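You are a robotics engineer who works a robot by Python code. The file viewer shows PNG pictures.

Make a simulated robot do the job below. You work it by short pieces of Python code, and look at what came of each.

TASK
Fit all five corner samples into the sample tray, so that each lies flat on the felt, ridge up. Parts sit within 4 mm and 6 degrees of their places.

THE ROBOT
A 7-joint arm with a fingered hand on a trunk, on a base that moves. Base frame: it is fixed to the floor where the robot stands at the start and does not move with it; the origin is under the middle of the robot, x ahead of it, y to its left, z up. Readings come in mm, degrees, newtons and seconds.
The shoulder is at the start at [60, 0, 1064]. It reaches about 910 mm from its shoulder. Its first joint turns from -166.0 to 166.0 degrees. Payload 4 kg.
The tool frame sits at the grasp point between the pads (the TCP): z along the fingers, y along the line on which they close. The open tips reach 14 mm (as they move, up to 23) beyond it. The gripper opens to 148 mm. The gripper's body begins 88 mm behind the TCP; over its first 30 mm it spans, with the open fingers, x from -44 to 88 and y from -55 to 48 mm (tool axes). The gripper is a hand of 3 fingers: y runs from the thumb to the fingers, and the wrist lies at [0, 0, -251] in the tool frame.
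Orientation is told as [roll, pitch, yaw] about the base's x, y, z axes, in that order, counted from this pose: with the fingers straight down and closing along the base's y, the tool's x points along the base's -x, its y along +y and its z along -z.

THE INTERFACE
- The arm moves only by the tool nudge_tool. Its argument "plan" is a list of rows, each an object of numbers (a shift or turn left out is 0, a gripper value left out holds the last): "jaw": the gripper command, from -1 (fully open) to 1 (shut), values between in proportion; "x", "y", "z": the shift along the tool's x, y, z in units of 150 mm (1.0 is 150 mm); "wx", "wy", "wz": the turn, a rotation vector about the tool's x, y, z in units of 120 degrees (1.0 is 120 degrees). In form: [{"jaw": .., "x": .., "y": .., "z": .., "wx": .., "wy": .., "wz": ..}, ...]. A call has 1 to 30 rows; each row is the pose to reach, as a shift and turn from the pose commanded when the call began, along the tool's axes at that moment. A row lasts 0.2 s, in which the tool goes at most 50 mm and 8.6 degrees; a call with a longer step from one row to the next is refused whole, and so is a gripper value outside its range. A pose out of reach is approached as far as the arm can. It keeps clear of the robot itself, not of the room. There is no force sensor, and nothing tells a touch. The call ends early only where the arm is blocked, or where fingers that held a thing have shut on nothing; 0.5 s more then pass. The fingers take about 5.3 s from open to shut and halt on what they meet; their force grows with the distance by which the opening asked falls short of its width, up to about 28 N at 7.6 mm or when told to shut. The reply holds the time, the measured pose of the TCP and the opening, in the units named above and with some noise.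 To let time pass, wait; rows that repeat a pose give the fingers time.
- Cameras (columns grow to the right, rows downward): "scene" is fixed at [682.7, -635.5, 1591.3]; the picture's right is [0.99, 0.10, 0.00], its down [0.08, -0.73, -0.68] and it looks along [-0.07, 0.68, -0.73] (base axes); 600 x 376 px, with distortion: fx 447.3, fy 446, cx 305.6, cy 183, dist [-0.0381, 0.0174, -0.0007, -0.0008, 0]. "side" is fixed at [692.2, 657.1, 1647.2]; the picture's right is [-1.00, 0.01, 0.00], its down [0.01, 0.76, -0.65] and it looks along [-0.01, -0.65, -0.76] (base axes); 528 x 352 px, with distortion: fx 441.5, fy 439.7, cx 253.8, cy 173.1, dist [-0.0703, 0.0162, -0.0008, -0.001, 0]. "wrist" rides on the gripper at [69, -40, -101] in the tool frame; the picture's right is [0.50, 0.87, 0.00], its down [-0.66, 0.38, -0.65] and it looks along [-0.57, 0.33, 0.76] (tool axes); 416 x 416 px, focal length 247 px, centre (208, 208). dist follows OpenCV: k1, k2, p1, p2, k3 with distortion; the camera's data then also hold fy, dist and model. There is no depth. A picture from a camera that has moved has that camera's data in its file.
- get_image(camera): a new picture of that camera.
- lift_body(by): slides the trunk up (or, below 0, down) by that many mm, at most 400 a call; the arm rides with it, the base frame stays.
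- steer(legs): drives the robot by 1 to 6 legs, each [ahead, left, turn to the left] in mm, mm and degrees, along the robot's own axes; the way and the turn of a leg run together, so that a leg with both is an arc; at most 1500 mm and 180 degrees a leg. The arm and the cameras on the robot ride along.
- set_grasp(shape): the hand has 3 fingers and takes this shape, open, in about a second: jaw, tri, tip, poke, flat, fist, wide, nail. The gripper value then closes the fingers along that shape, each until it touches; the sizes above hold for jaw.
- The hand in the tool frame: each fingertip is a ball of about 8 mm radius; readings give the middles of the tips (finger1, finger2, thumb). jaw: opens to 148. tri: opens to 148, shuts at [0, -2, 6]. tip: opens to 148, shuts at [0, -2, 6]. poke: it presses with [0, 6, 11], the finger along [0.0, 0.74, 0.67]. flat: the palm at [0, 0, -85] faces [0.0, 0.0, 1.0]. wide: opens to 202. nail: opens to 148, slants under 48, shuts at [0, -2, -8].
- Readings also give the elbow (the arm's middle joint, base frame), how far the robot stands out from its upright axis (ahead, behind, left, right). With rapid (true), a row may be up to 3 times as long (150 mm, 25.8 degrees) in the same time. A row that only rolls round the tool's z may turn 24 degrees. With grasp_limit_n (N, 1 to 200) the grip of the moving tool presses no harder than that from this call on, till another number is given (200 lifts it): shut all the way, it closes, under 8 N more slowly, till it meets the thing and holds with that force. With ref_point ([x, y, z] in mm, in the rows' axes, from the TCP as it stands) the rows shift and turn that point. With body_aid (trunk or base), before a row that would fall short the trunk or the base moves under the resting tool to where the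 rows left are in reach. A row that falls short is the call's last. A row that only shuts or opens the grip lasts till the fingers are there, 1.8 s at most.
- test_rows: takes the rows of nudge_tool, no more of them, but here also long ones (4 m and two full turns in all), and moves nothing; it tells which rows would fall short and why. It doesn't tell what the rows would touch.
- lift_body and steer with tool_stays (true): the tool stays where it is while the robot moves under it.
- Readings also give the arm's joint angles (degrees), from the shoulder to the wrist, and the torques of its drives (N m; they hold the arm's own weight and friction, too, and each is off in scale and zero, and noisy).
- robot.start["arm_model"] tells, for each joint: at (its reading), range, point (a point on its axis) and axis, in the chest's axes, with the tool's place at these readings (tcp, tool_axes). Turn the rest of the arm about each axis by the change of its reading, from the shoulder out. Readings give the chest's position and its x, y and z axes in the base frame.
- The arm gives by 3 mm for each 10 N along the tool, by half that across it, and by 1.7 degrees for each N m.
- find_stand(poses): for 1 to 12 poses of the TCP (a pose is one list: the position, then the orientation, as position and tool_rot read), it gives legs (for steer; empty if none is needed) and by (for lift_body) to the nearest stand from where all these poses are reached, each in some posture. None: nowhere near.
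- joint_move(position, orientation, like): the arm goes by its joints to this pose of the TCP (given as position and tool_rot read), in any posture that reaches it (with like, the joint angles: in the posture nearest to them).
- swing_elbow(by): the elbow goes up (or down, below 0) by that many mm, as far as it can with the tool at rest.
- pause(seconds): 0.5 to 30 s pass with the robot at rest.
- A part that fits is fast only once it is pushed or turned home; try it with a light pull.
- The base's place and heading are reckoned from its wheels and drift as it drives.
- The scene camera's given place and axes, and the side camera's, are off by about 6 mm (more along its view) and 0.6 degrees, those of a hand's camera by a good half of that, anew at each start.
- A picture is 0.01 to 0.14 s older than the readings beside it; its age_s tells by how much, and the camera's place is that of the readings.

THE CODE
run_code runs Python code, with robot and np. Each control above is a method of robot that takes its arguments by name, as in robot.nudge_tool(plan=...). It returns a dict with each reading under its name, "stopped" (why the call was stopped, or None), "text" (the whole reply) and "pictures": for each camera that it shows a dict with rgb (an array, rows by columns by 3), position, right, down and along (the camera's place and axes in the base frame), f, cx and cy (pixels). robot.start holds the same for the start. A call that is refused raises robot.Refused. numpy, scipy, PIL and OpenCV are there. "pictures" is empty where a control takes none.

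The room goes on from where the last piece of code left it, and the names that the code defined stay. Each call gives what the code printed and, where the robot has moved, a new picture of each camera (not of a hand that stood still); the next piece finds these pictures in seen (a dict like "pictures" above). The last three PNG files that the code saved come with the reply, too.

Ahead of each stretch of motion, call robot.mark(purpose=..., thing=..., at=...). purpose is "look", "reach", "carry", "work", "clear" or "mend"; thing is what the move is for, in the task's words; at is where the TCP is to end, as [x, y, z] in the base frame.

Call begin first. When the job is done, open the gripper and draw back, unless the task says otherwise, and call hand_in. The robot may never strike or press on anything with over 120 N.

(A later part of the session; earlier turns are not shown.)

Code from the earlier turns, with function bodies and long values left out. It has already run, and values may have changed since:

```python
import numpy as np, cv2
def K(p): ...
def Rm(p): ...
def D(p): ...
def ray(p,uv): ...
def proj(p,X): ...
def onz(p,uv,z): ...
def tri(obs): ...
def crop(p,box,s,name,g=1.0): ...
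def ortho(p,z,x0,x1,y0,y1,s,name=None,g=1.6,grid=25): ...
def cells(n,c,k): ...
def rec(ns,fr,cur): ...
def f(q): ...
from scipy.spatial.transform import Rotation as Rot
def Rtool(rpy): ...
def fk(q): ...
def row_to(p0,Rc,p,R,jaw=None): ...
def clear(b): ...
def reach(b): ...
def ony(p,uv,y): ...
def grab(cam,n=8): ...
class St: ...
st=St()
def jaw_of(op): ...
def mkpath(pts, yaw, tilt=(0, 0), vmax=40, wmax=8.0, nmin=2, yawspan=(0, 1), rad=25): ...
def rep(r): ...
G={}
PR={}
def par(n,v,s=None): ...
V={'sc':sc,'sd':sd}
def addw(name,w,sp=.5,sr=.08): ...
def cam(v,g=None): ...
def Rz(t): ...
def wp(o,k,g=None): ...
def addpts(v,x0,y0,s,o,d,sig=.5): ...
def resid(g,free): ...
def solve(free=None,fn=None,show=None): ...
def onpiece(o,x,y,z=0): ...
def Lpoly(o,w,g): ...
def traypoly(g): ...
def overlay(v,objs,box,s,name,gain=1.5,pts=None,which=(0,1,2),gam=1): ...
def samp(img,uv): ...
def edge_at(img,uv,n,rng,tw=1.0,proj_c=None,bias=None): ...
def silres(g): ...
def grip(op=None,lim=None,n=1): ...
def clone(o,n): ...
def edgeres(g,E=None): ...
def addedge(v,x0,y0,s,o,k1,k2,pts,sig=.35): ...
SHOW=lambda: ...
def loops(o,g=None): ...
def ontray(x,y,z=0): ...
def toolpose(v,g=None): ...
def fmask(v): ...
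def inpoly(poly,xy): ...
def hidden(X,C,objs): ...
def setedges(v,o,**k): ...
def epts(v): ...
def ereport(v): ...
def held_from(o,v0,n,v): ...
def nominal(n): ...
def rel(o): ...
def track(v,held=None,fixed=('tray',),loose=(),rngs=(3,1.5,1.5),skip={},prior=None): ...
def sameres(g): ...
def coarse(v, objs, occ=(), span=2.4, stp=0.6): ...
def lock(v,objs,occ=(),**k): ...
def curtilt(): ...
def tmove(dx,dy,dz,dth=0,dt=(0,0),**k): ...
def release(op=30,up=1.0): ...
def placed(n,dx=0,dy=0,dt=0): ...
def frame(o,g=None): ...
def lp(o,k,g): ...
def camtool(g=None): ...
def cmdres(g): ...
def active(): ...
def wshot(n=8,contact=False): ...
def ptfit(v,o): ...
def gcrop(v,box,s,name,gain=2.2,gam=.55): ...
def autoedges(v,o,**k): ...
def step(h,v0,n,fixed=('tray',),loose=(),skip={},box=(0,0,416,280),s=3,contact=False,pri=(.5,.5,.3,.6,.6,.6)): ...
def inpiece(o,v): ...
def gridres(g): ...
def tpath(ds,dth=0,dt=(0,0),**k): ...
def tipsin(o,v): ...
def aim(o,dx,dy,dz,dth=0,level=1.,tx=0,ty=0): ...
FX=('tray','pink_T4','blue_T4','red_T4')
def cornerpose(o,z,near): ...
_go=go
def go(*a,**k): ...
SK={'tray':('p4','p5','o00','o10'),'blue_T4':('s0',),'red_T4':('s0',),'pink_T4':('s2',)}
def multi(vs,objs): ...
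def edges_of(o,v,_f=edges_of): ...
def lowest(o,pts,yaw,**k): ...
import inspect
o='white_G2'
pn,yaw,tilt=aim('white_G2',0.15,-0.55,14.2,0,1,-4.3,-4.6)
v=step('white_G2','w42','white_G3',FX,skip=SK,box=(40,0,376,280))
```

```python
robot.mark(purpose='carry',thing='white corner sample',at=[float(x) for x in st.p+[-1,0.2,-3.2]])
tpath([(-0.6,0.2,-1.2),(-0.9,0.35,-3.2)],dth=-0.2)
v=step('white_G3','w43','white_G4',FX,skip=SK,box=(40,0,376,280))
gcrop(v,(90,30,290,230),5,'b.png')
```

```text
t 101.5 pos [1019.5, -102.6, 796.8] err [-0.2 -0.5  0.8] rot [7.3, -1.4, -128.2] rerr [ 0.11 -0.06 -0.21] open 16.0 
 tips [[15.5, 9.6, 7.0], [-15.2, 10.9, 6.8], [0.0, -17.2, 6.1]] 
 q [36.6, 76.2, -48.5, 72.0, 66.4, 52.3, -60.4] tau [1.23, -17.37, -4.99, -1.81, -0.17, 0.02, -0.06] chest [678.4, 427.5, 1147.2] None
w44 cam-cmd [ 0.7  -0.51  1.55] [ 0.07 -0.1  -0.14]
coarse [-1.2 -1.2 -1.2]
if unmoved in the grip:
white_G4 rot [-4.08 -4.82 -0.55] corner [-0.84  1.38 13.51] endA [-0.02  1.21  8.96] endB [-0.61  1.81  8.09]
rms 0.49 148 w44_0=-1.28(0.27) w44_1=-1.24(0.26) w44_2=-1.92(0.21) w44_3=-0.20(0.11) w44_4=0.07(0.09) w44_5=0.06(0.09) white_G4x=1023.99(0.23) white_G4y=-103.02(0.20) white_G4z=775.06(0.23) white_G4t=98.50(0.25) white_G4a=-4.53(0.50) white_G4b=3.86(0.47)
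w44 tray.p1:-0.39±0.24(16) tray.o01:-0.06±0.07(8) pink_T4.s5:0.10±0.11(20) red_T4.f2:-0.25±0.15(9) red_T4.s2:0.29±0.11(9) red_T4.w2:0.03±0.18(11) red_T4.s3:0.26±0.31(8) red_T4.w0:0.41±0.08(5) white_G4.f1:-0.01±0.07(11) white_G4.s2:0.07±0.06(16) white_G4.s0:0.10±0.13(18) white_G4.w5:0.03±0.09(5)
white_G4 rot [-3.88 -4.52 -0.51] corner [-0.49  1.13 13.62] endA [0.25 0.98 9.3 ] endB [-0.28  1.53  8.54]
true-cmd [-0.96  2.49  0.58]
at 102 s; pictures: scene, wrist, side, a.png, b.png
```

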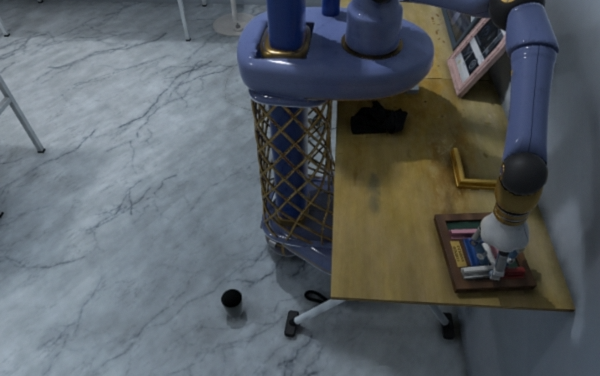

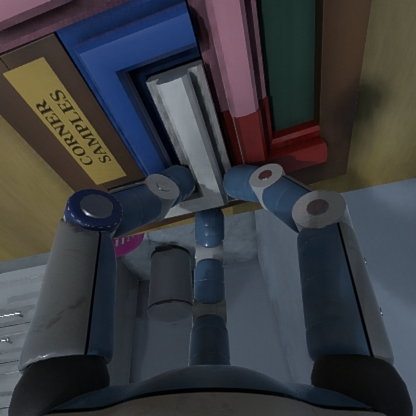

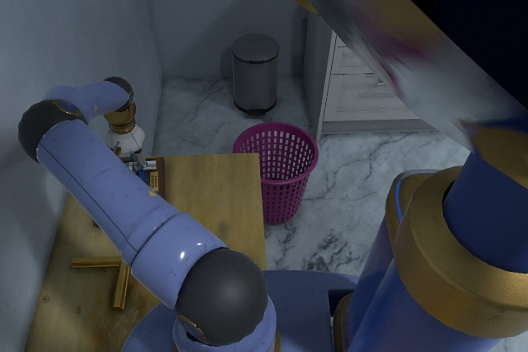

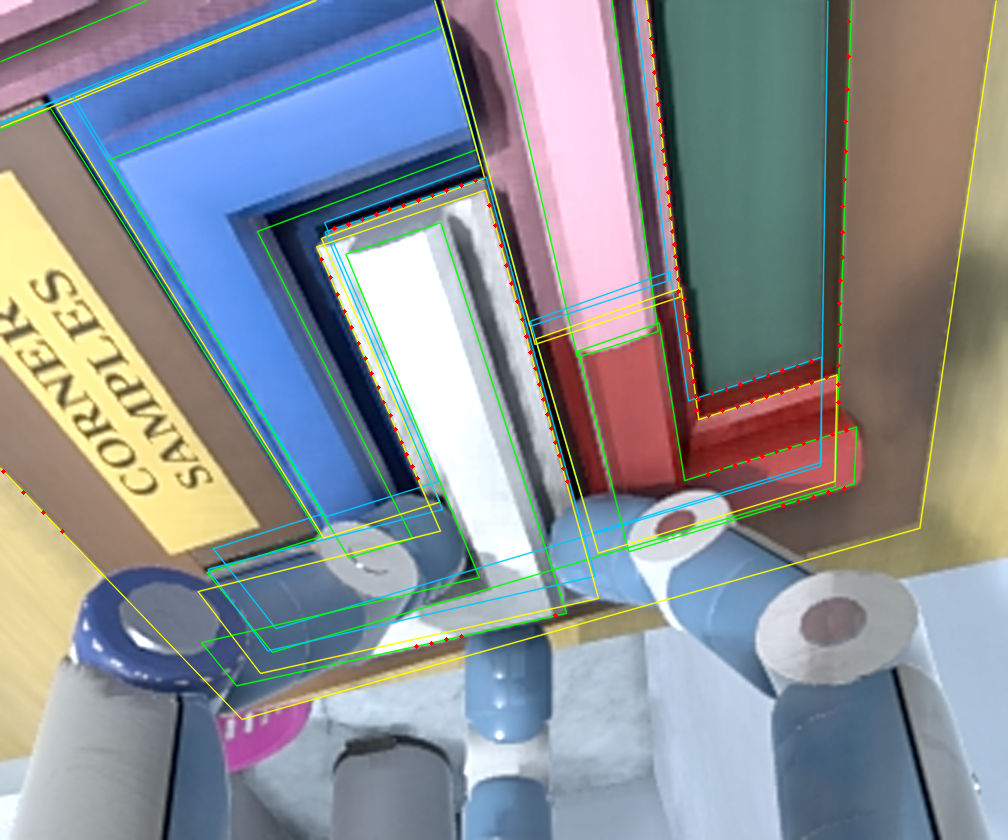

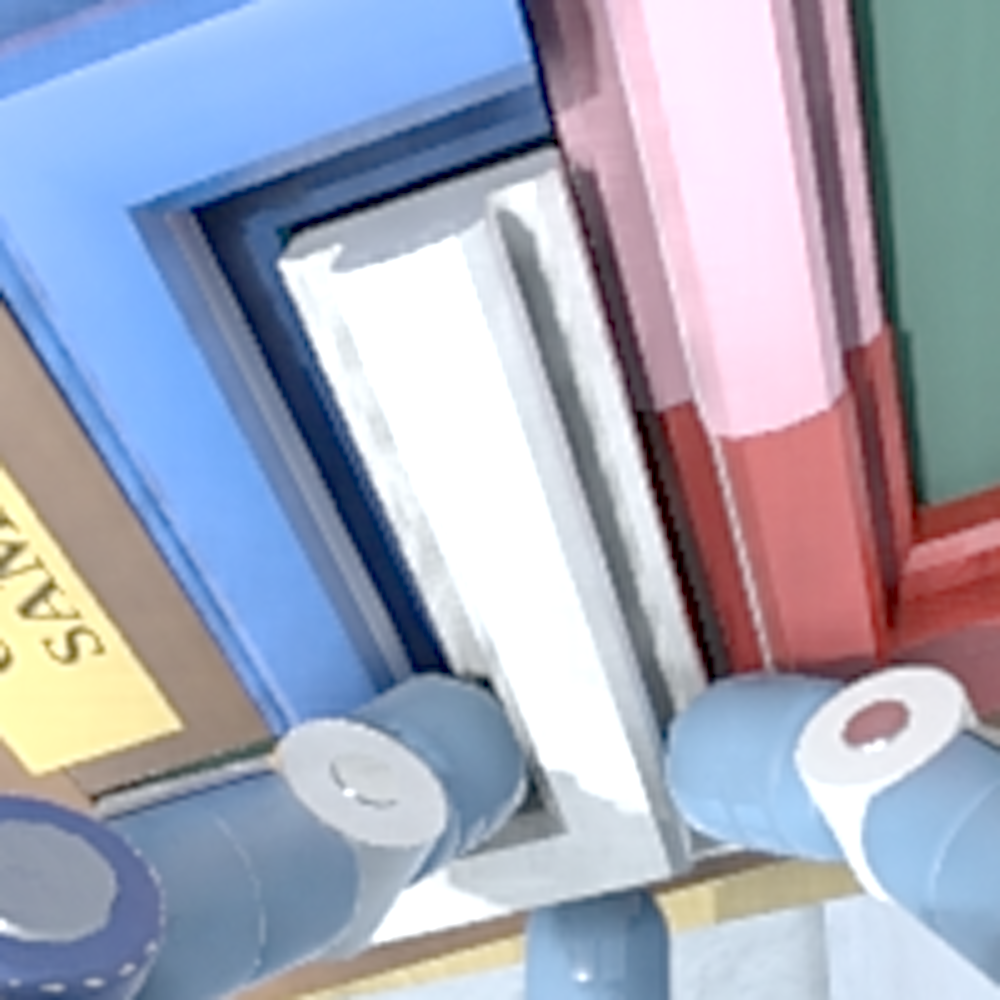

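```python
def flow(v0,v1,pts,win=15):
    a=cv2.cvtColor(np.clip(V[v0]['rgbf']*2,0,255).astype(np.uint8),cv2.COLOR_RGB2GRAY);b=cv2.cvtColor(np.clip(V[v1]['rgbf']*2,0,255).astype(np.uint8),cv2.COLOR_RGB2GRAY)
    p=np.array(pts,np.float32).reshape(-1,1,2)
    q,s,e=cv2.calcOpticalFlowPyrLK(a,b,p,None,winSize=(win,win),maxLevel=1,criteria=(3,50,0.001))
    return (q-p).reshape(-1,2)
P={'label1':(60,105),'label2':(85,155),'labelcorner':(123,174),'bluecorner':(115,69),'bluecorner2':(75,45),'traycorner':(54,28),'pinkred':(233,114),'red s3':(271,137),'red s2':(316,125),'whiteA1':(146,80),'whiteA2':(198,63),'white in':(200,195),'thumb':(161,185),'finger':(265,174),'trayout':(343,173)}
for k,d in zip(P,flow('w43','w44',list(P.values()))): print(k,d.round(2))
gcrop('w43',(90,30,290,230),5,'a.png')
```

```text
label1 [1.99 3.06]
label2 [2.21 2.53]
labelcorner [2.05 2.07]
bluecorner [0.8  2.39]
bluecorner2 [0.72 2.47]
traycorner [0.97 2.8 ]
pinkred [1.58 1.67]
red s3 [2.19 1.04]
red s2 [2.5  0.69]
whiteA1 [0.97 1.14]
whiteA2 [0.93 1.07]
white in [1.22 0.6 ]
thumb [1.06 0.54]
finger [1.23 0.25]
trayout [2.75 0.49]
at 102 s; pictures: a.png
```

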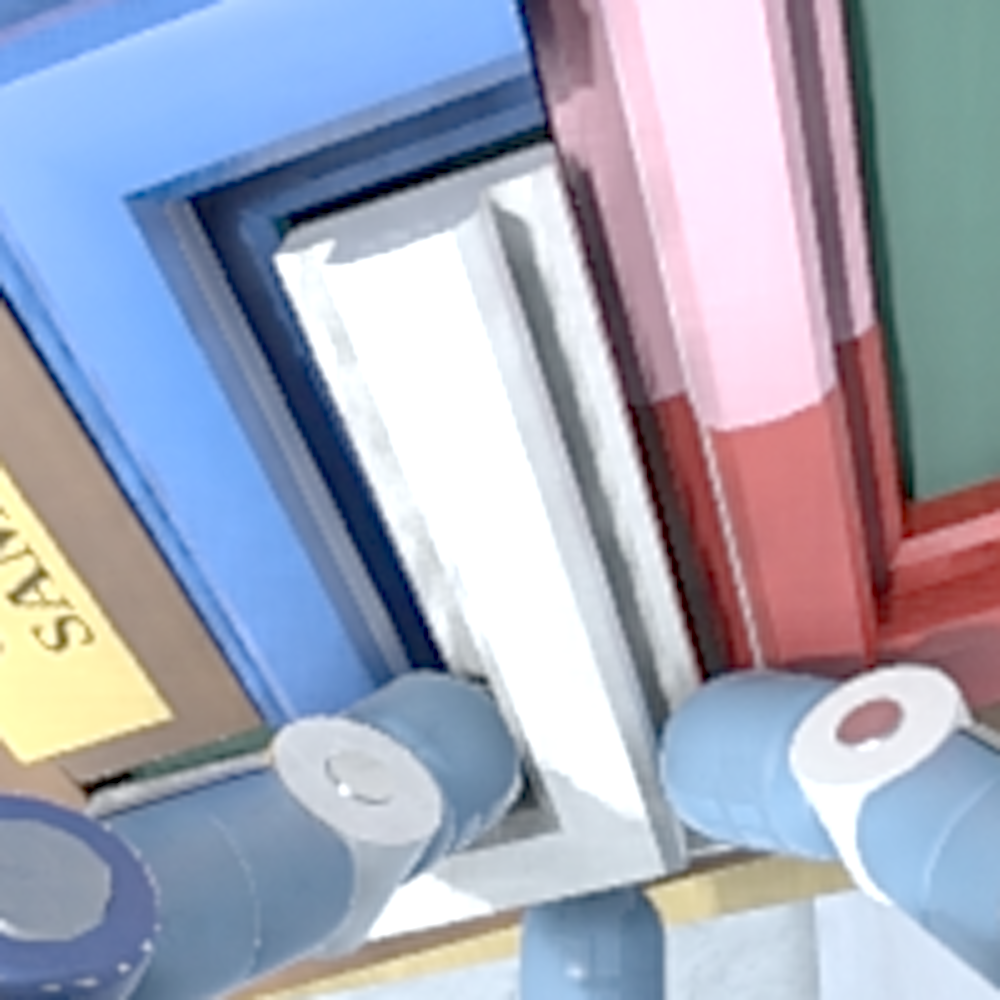

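```python
def backz(v,uv,z):
    p=cam(v);d=np.array([(uv[0]-208)/247.2,(uv[1]-208)/247.2,1])@Rm(p);return p['position']+d*(z-p['position'][2])/d[2]
def flowfit(v0,v1,pts):
    X=np.array([backz(v0,p[:2],p[2]) for p in pts]);u0=proj(cam(v0),X);u1=u0+flow(v0,v1,[p[:2] for p in pts])
    for i in range(6): G[f'{v1}_{i}']=G[f'{v0}_{i}'];PR[f'{v1}_{i}']=(G[f'{v0}_{i}'],1.2 if i<3 else .15)
    solve([f'{v1}_{i}' for i in range(6)],lambda g:((proj(cam(v1,g),X)-u1)/.15).ravel())
    print('tool moved (tray axes)',((toolpose(v1)[0]-toolpose(v0)[0])@Rz(G['tth'])).round(2),np.degrees(Rot.from_matrix(toolpose(v1)[1]@toolpose(v0)[1].T).as_rotvec()).round(2))
FP=[(60,105,769.5),(85,155,769.5),(123,174,769.5),(30,75,769.5),(115,69,779),(75,45,778),(54,28,769),(233,114,780),(271,137,769),(316,125,769),(343,173,769)]
flowfit('w43','w44',FP)
v='w44';o='white_G4';held_from('white_G3','w43',o,v);rel(o)
for k,sg in zip('xyztab',(.7,.7,.5,.6,.6,.6)): PR[o+k]=(G[o+k],sg)
track(v,o,FX,(),rngs=(2,1.5),skip=SK);rel(o);print('true-cmd',(toolpose(v)[0]-st.p).round(2))
overlay(v,list(FX)+[o],(40,0,376,280),3,'a.png',2.0,pts=epts(v),gam=.75)
gcrop(v,(95,150,175,215),12,'b.png');gcrop('w43',(95,150,175,215),12,'c.png')
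```

```text
rms 1.94 28 w44_0=-0.17(0.17) w44_1=-0.58(0.20) w44_2=-0.32(0.08) w44_3=-0.36(0.09) w44_4=0.08(0.06) w44_5=0.64(0.04)
tool moved (tray axes) [-0.87  0.5  -1.3 ] [ 0.05  0.06 -0.49]
Traceback (most recent call last):
  File "code76", line 11, in <module>
    v='w44';o='white_G4';held_from('white_G3','w43',o,v);rel(o)
                                                         ~~~^^^
  File "code29", line 17, in rel
    pt,Rt=frame('tray');p,R=frame(o);xy,th=nominal(o);L=Lpoly(o,G['wb'],G);L=np.c_[L,np.zeros(6)]
                                                        ~~~~~^^^^^^^^^^^^^
  File "code17", line 4, in Lpoly
    a,b=P[o.split('_')[0]];A=(a-1)*g['c']+g['wb']/2;B=(b-1)*g['c']+g['wb']/2;w=w/2
        ~^^^^^^^^^^^^^^^^^
KeyError: 'white'
at 102 s; pictures: none, as the robot has not moved
```

```python
P={'gold':(5,5),'pink':(4,3),'blue':(3,2),'white':(3,3),'red':(2,2)}
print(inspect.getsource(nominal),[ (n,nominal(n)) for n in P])
for n in FX[1:]: rel(n)
v='w44';o='white_G4';held_from('white_G3','w43',o,v);rel(o)
for k,sg in zip('xyztab',(.7,.7,.5,.6,.6,.6)): PR[o+k]=(G[o+k],sg)
track(v,o,FX,(),rngs=(2,1.5),skip=SK);rel(o);print('true-cmd',(toolpose(v)[0]-st.p).round(2))
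overlay(v,list(FX)+[o],(40,0,376,280),3,'a.png',2.0,pts=epts(v),gam=.75)
gcrop(v,(95,150,175,215),12,'b.png');gcrop('w43',(95,150,175,215),12,'c.png')
```

```text
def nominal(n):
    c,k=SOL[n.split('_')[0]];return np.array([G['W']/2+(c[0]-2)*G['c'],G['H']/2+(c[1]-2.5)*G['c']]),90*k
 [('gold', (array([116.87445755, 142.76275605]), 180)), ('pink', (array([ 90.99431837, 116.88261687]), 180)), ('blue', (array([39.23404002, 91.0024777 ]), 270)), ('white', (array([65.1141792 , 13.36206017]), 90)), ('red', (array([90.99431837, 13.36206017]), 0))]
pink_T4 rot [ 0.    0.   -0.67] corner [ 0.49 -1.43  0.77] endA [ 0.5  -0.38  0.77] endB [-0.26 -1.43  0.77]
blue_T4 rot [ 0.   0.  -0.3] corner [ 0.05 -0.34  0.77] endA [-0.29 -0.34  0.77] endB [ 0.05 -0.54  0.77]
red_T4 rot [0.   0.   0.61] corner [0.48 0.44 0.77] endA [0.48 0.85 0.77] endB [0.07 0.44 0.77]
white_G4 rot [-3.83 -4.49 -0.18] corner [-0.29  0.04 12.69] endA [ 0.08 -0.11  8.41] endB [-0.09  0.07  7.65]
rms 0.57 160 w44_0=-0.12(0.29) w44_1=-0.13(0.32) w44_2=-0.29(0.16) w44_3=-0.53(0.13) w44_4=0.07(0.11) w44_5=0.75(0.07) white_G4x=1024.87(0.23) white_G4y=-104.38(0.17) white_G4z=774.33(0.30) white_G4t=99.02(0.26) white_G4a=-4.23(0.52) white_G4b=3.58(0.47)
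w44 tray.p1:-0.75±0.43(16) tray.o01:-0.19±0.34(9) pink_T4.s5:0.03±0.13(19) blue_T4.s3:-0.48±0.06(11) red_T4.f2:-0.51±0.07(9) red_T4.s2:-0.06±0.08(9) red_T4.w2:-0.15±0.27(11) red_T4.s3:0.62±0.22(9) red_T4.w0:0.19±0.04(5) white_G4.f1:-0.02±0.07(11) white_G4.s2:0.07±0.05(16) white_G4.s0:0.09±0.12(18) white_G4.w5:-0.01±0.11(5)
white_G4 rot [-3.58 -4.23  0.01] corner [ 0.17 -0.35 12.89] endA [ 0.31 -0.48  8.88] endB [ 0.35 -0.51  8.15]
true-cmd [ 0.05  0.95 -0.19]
at 102 s; pictures: a.png, b.png, c.png
```

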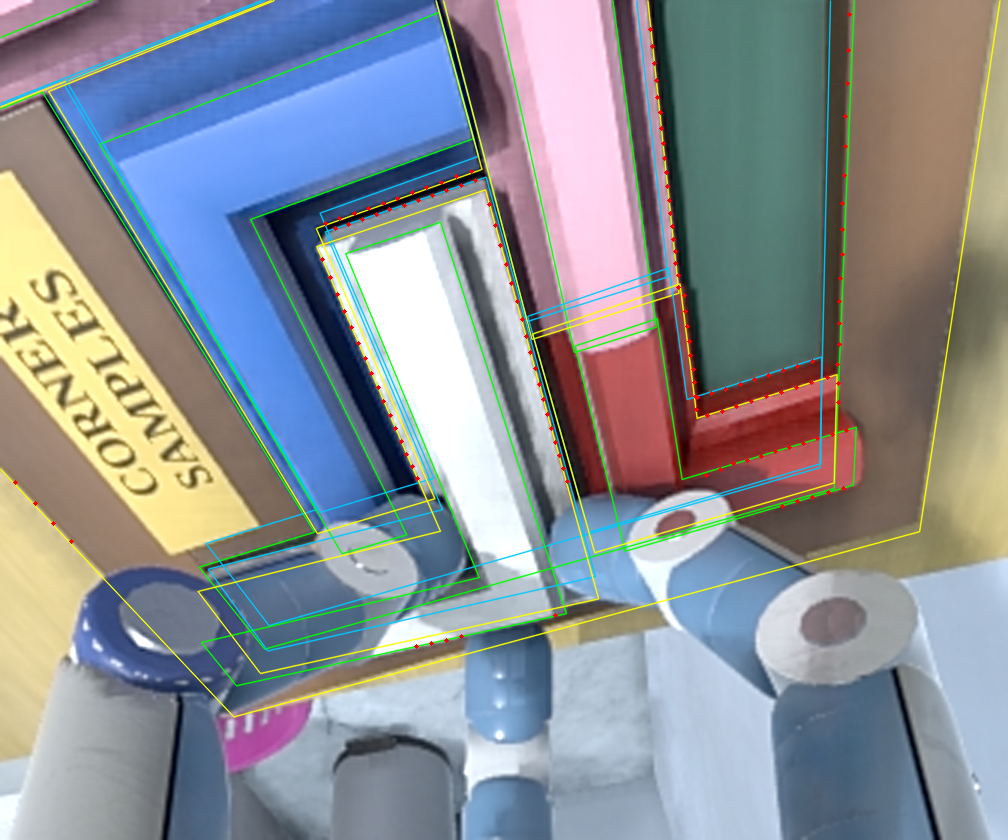

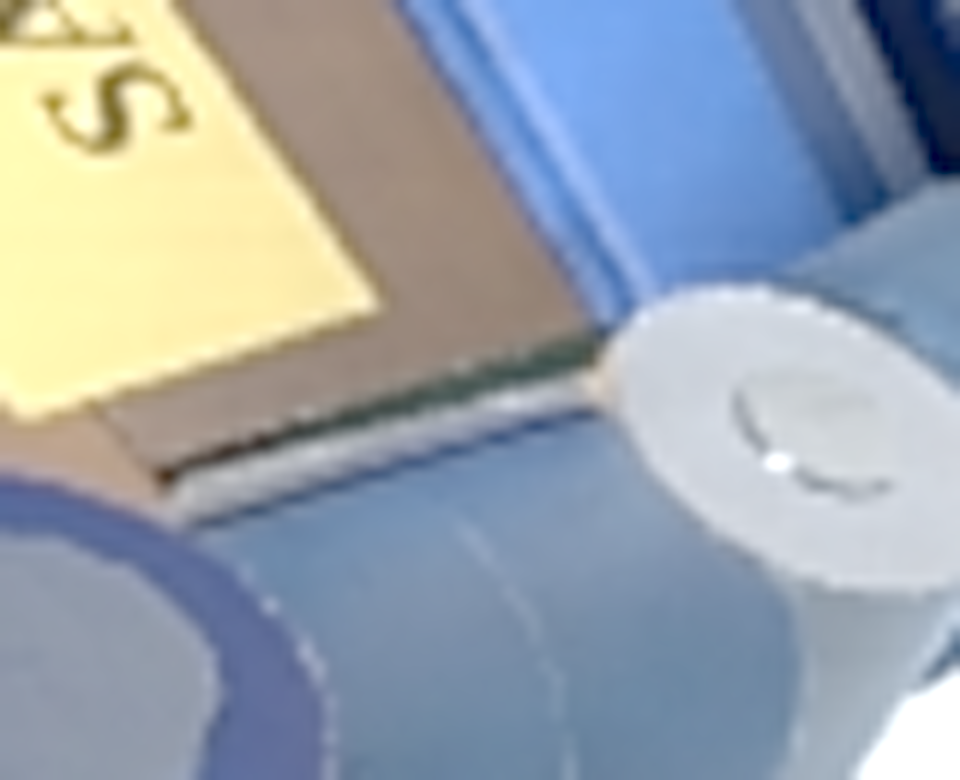

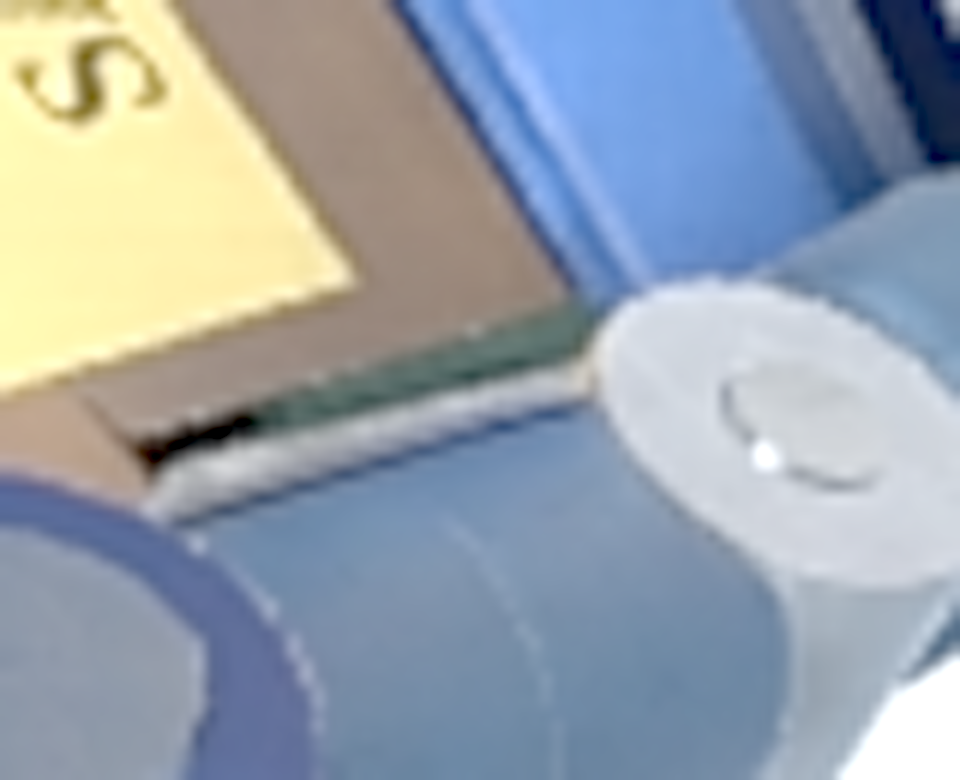

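```python
tpath([(0.05,-0.05,1.3)],dth=0.1)
def step2(h,v0,n,FP,box=(90,30,290,230),s=5):
    v=wshot(12,True);flowfit(v0,v,FP);held_from(h,v0,n,v);rel(n)
    for k,sg in zip('xyztab',(.7,.7,.5,.6,.6,.6)): PR[n+k]=(G[n+k],sg)
    track(v,n,FX,(),rngs=(2,1.5),skip=SK);rel(n);print('true-cmd',(toolpose(v)[0]-st.p).round(2))
    overlay(v,list(FX)+[n],(40,0,376,280),3,'a.png',2.0,pts=epts(v),gam=.75);gcrop(v,box,s,'b.png',1.7,.7);return v
v=step2('white_G4','w44','white_G5',FP,(135,45,225,115),11)
gcrop(v,(95,150,175,215),12,'c.png')
```

```text
t 102.3 pos [1019.5, -102.6, 797.3] err [-0.3 -0.5  0. ] rot [7.3, -1.4, -128.2] rerr [ 0.12 -0.07 -0.31] open 16.8 
 tips [[16.6, 9.8, 6.0], [-15.2, 9.2, 6.3], [0.3, -18.7, 6.7]] 
 q [36.6, 76.2, -48.5, 72.1, 66.3, 52.4, -60.4] tau [0.35, -19.2, -5.26, -2.6, 0.03, -0.06, -0.1] chest [678.4, 427.3, 1147.2] None
w45 cam-cmd [ 0.52 -0.43  0.72] [ 0.1  -0.11 -0.26]
rms 0.57 28 w45_0=-0.39(0.14) w45_1=-0.74(0.19) w45_2=0.09(0.07) w45_3=-0.54(0.08) w45_4=0.04(0.05) w45_5=0.76(0.04)
tool moved (tray axes) [-0.03 -0.04  0.37] [ 0.03 -0.    0.01]
white_G5 rot [-3.55 -4.24  0.02] corner [ 0.14 -0.38 13.26] endA [ 0.27 -0.5   9.28] endB [ 0.32 -0.55  8.51]
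rms 0.49 155 w45_0=-0.24(0.29) w45_1=-0.30(0.32) w45_2=0.23(0.16) w45_3=-0.72(0.13) w45_4=0.08(0.11) w45_5=0.82(0.07) white_G5x=1024.83(0.23) white_G5y=-104.35(0.17) white_G5z=774.64(0.30) white_G5t=99.14(0.26) white_G5a=-4.15(0.51) white_G5b=3.34(0.47)
w45 tray.p1:-0.66±0.42(16) tray.o01:-0.03±0.37(8) pink_T4.s5:0.06±0.15(19) blue_T4.s3:-0.30±0.07(11) red_T4.f2:-0.40±0.09(8) red_T4.s2:-0.02±0.08(9) red_T4.w2:-0.08±0.15(10) red_T4.s3:0.69±0.21(9) red_T4.w0:0.07±0.04(4) white_G5.f1:-0.02±0.08(11) white_G5.s2:0.09±0.08(15) white_G5.s0:0.08±0.15(18) white_G5.w5:-0.09±0.08(5)
white_G5 rot [-3.33 -4.16  0.14] corner [ 0.14 -0.31 13.21] endA [ 0.12 -0.42  9.46] endB [ 0.3  -0.6   8.55]
true-cmd [ 0.02  0.84 -1.18]
at 102 s; pictures: scene, wrist, side, a.png, b.png, c.png
```

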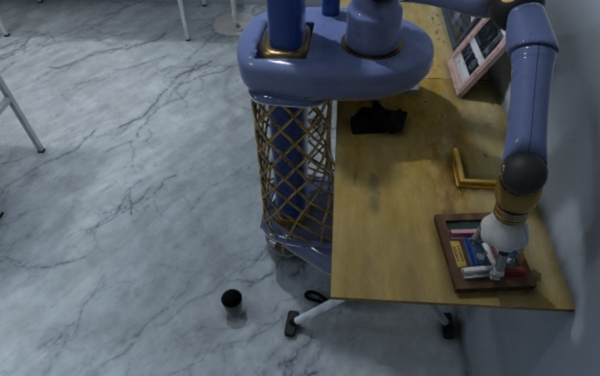

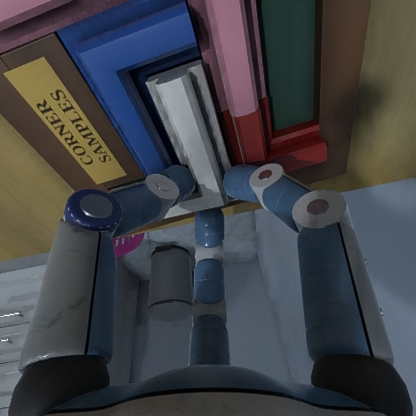

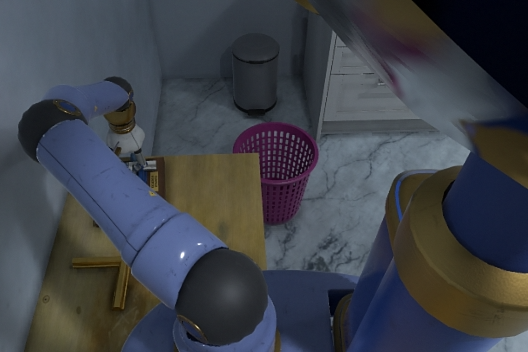

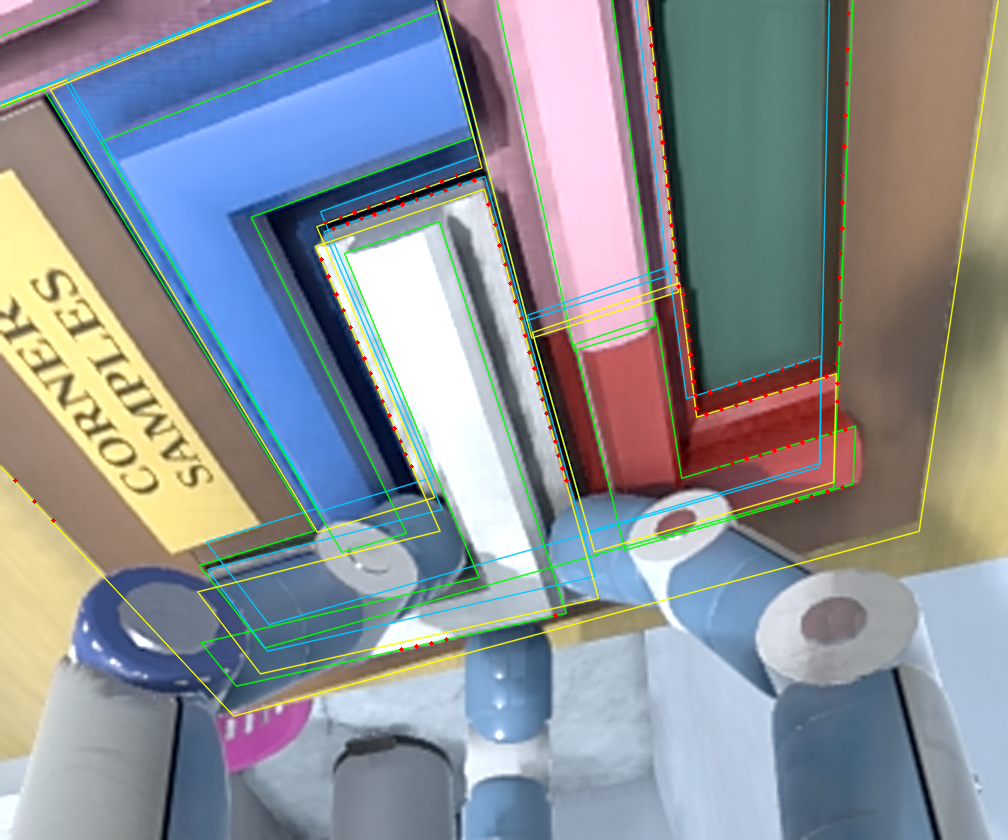

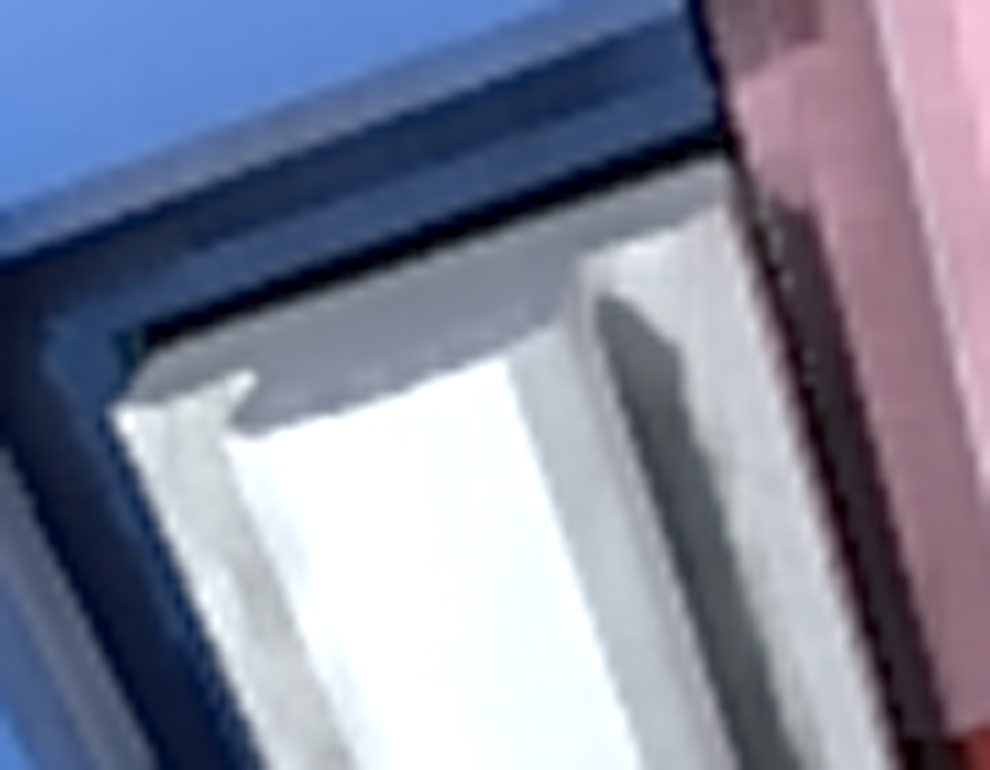

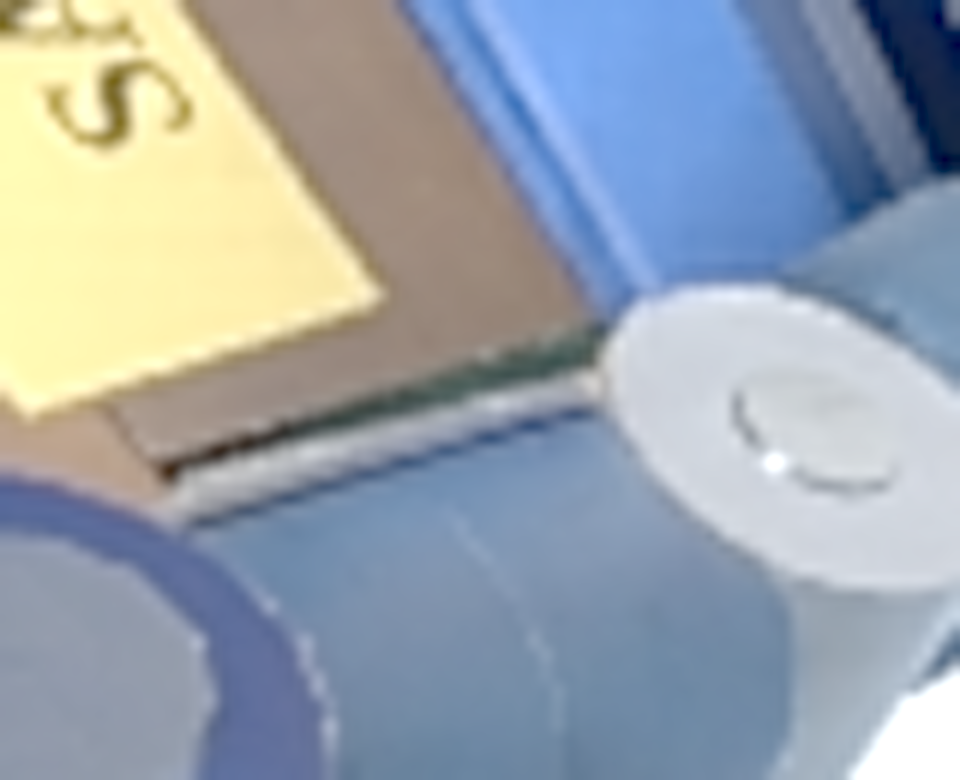

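```python
robot.mark(purpose='clear',thing='white corner sample',at=[float(x) for x in st.p+[0,0,1]])
Rt=Rz(G['tth']);p1=st.p+Rt@[-0.25,0.25,0.1];p2=p1+[0,0,0.9];j=jaw_of(25)
r=robot.nudge_tool(plan=[row_to(st.p,st.R,p1,st.R,st.jaw),row_to(st.p,st.R,p1,st.R,st.jaw),row_to(st.p,st.R,p1+[0,0,.3],st.R,j),row_to(st.p,st.R,p2,st.R,j),row_to(st.p,st.R,p2,st.R,j)])
st.p=p2;st.jaw=j;rep(r)
v=wshot(12,True);flowfit('w45',v,FP)
placed('white_T');
overlay(v,list(FX)+['white_T'],(40,0,376,280),3,'a.png',2.0,gam=.75);gcrop(v,(90,30,290,230),5,'b.png',1.7,.7)
```

```text
t 103.7 pos [1019.4, -100.9, 798.7] err [-0.1  1.   0.4] rot [7.3, -1.4, -128.2] rerr [ 0.12 -0.07 -0.31] open 25.1 
 tips [[17.2, 9.7, 5.2], [-18.4, 9.5, 5.5], [-0.5, -20.0, 6.2]] 
 q [36.5, 76.0, -48.5, 72.3, 66.3, 52.3, -60.4] tau [0.49, -18.44, -5.22, -2.47, -0.17, 0.16, -0.01] chest [678.4, 427.4, 1147.2] None
w46 cam-cmd [ 2.45 -0.02  0.29] [ 0.06 -0.05 -0.17]
rms 3.37 28 w46_0=-0.12(0.17) w46_1=0.49(0.23) w46_2=1.73(0.09) w46_3=-0.85(0.10) w46_4=0.14(0.06) w46_5=0.73(0.04)
tool moved (tray axes) [ 0.67 -0.4   0.25] [0.09 0.02 0.  ]
at 104 s; pictures: scene, wrist, side, a.png, b.png
```

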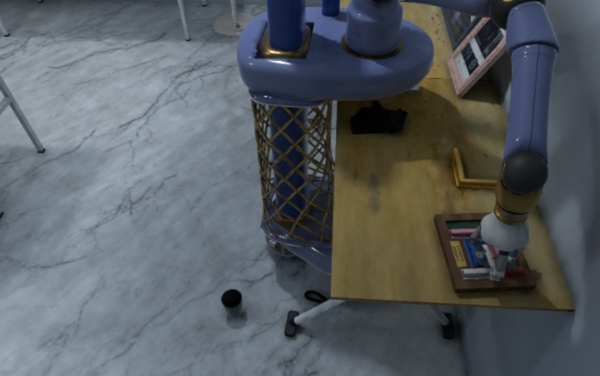

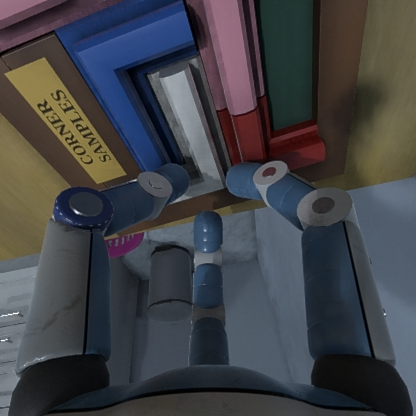

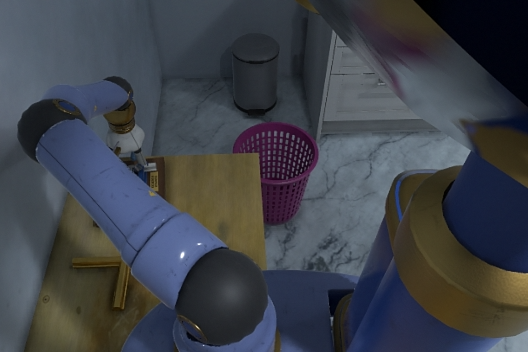

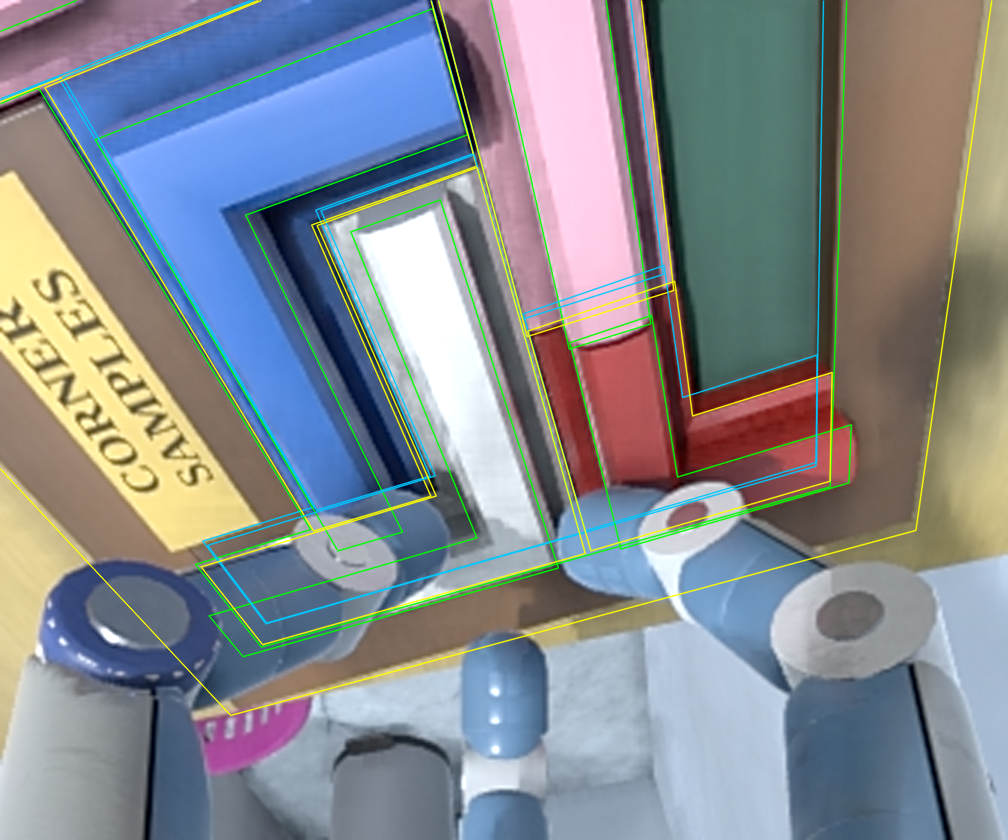

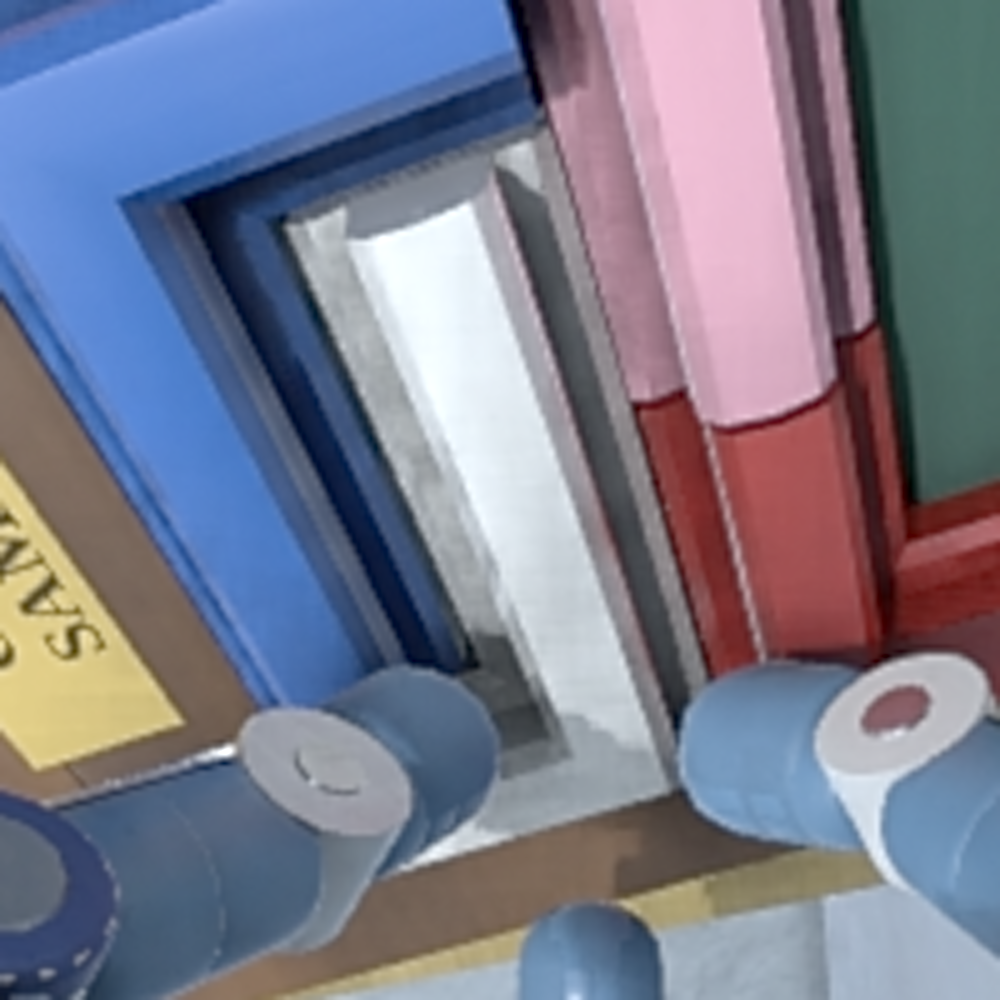

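```python
print([j['range'] for j in robot.start['arm_model']['joints']] if 'joints' in robot.start['arm_model'] else robot.start['arm_model'])
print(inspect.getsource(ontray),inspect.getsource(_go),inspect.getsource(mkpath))
pt,Rt=frame('tray')
pv=pt+Rt@[72,92,0];pv[2]=822
print(pv)
go([st.p+[0,0,18],pv],st.yaw-8,op=33,test=True)
```

```text
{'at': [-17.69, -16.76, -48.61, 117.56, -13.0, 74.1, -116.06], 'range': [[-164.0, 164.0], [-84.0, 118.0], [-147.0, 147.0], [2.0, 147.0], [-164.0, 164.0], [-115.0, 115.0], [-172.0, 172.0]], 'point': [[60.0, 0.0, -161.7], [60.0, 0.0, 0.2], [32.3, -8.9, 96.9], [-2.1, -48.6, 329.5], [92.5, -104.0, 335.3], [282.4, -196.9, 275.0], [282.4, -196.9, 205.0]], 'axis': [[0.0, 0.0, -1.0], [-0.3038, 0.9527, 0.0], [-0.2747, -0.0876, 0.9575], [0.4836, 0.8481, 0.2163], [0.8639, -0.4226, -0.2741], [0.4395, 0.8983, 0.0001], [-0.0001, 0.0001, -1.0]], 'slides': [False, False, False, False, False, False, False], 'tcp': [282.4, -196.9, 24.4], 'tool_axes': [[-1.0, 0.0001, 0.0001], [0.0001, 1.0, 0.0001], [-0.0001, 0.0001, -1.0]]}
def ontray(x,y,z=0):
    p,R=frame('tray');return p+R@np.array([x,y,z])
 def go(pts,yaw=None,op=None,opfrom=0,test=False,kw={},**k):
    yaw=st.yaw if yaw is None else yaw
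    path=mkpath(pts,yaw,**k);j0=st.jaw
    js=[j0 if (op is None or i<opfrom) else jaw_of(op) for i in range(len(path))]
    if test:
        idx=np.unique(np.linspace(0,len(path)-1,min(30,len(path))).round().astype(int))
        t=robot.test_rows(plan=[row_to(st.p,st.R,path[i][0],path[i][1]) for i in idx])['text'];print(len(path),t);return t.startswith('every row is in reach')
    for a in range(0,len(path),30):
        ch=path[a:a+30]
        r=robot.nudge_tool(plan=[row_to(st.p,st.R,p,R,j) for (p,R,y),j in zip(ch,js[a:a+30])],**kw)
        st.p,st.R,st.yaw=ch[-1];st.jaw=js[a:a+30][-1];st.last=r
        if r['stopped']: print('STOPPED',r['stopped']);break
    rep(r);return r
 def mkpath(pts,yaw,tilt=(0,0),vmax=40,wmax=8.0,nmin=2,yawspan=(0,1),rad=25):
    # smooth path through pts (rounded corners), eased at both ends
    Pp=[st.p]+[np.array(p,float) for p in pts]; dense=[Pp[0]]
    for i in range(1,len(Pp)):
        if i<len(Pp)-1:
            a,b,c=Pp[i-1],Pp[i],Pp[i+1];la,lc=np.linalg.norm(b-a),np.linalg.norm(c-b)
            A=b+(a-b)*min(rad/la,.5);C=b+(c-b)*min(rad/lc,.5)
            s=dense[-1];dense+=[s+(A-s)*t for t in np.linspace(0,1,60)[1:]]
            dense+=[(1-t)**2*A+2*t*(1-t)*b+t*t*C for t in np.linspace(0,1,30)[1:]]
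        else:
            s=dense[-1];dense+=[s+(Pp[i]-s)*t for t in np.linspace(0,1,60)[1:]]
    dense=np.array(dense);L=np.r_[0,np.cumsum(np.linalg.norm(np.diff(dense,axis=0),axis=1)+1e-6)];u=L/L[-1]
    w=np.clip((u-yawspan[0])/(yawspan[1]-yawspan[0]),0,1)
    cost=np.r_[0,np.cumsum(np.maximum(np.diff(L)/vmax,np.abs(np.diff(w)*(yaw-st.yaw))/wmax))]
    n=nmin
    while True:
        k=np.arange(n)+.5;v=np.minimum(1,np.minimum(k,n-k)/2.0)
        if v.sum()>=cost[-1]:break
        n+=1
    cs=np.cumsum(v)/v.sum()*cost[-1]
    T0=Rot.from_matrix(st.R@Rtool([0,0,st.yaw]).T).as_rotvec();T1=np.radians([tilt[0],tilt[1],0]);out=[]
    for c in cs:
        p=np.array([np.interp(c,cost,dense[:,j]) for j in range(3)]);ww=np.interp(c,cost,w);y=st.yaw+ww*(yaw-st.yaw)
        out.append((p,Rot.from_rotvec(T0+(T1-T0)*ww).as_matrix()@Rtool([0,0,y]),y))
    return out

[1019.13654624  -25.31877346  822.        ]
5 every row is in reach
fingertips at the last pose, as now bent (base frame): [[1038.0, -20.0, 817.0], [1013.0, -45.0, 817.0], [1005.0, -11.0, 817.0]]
at 104 s; pictures: scene, wrist, side
```

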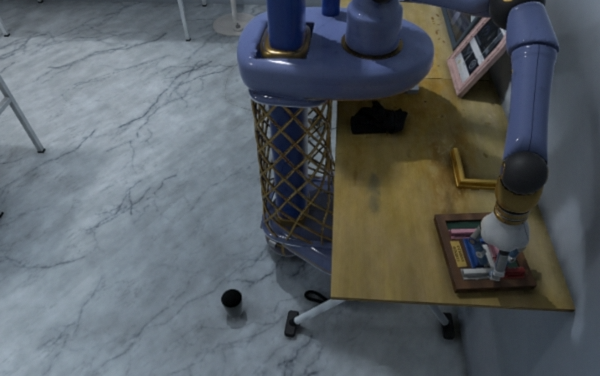

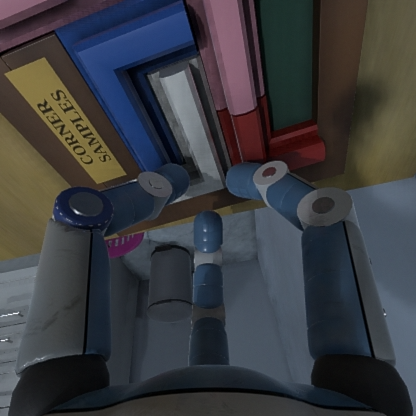

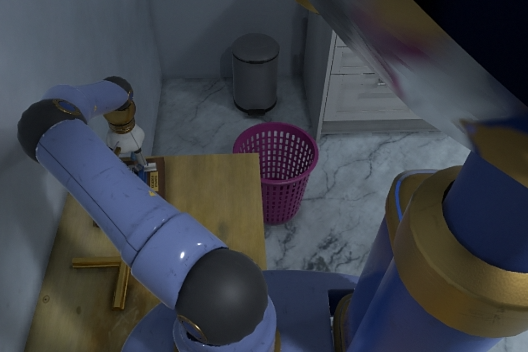

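```python
pv=ontray(70,108);pv[2]=825
robot.mark(purpose='reach',thing='gold corner sample',at=[995.6,165.2,772.0])
go([st.p+[0,0,20],pv],st.yaw-10,op=33,opfrom=1,rad=12)
v=wshot(12)
for n in ('pink','blue','red'):
    for k in 'xyt': par(f'{n}_T5{k}',G[f'{n}_T4{k}'],1.0)
G['pink_T5y']+=.6;G['blue_T5y']+=.6
FX5=('tray','pink_T5','blue_T5','red_T5','white_T')
lock(v,FX5)
overlay(v,list(FX5),(0,0,416,280),2.5,'a.png',2.0,gam=.75);gcrop(v,(0,0,416,280),2.5,'b.png',1.9,.7)
```

```text
t 105.1 pos [1012.9, -9.0, 825.9] err [-1.8  0.8  0.9] rot [0.1, 0.0, -137.7] rerr [-0.07 -0.07  0.09] open 31.6 
 tips [[21.2, 12.2, 6.8], [-20.6, 12.8, 5.6], [0.0, -25.0, 5.5]] 
 q [24.1, 69.1, -52.5, 89.6, 64.2, 55.4, -50.9] tau [0.88, -16.45, -5.96, -2.36, -0.1, 0.09, 0.01] chest [678.3, 427.4, 1147.0] None
w47 cam-cmd [-1.61  0.3   0.25] [-0.13  0.03  0.07]
coarse [-1.2  0.6 -1.2]
at 105 s; pictures: scene, wrist, side, a.png, b.png
```

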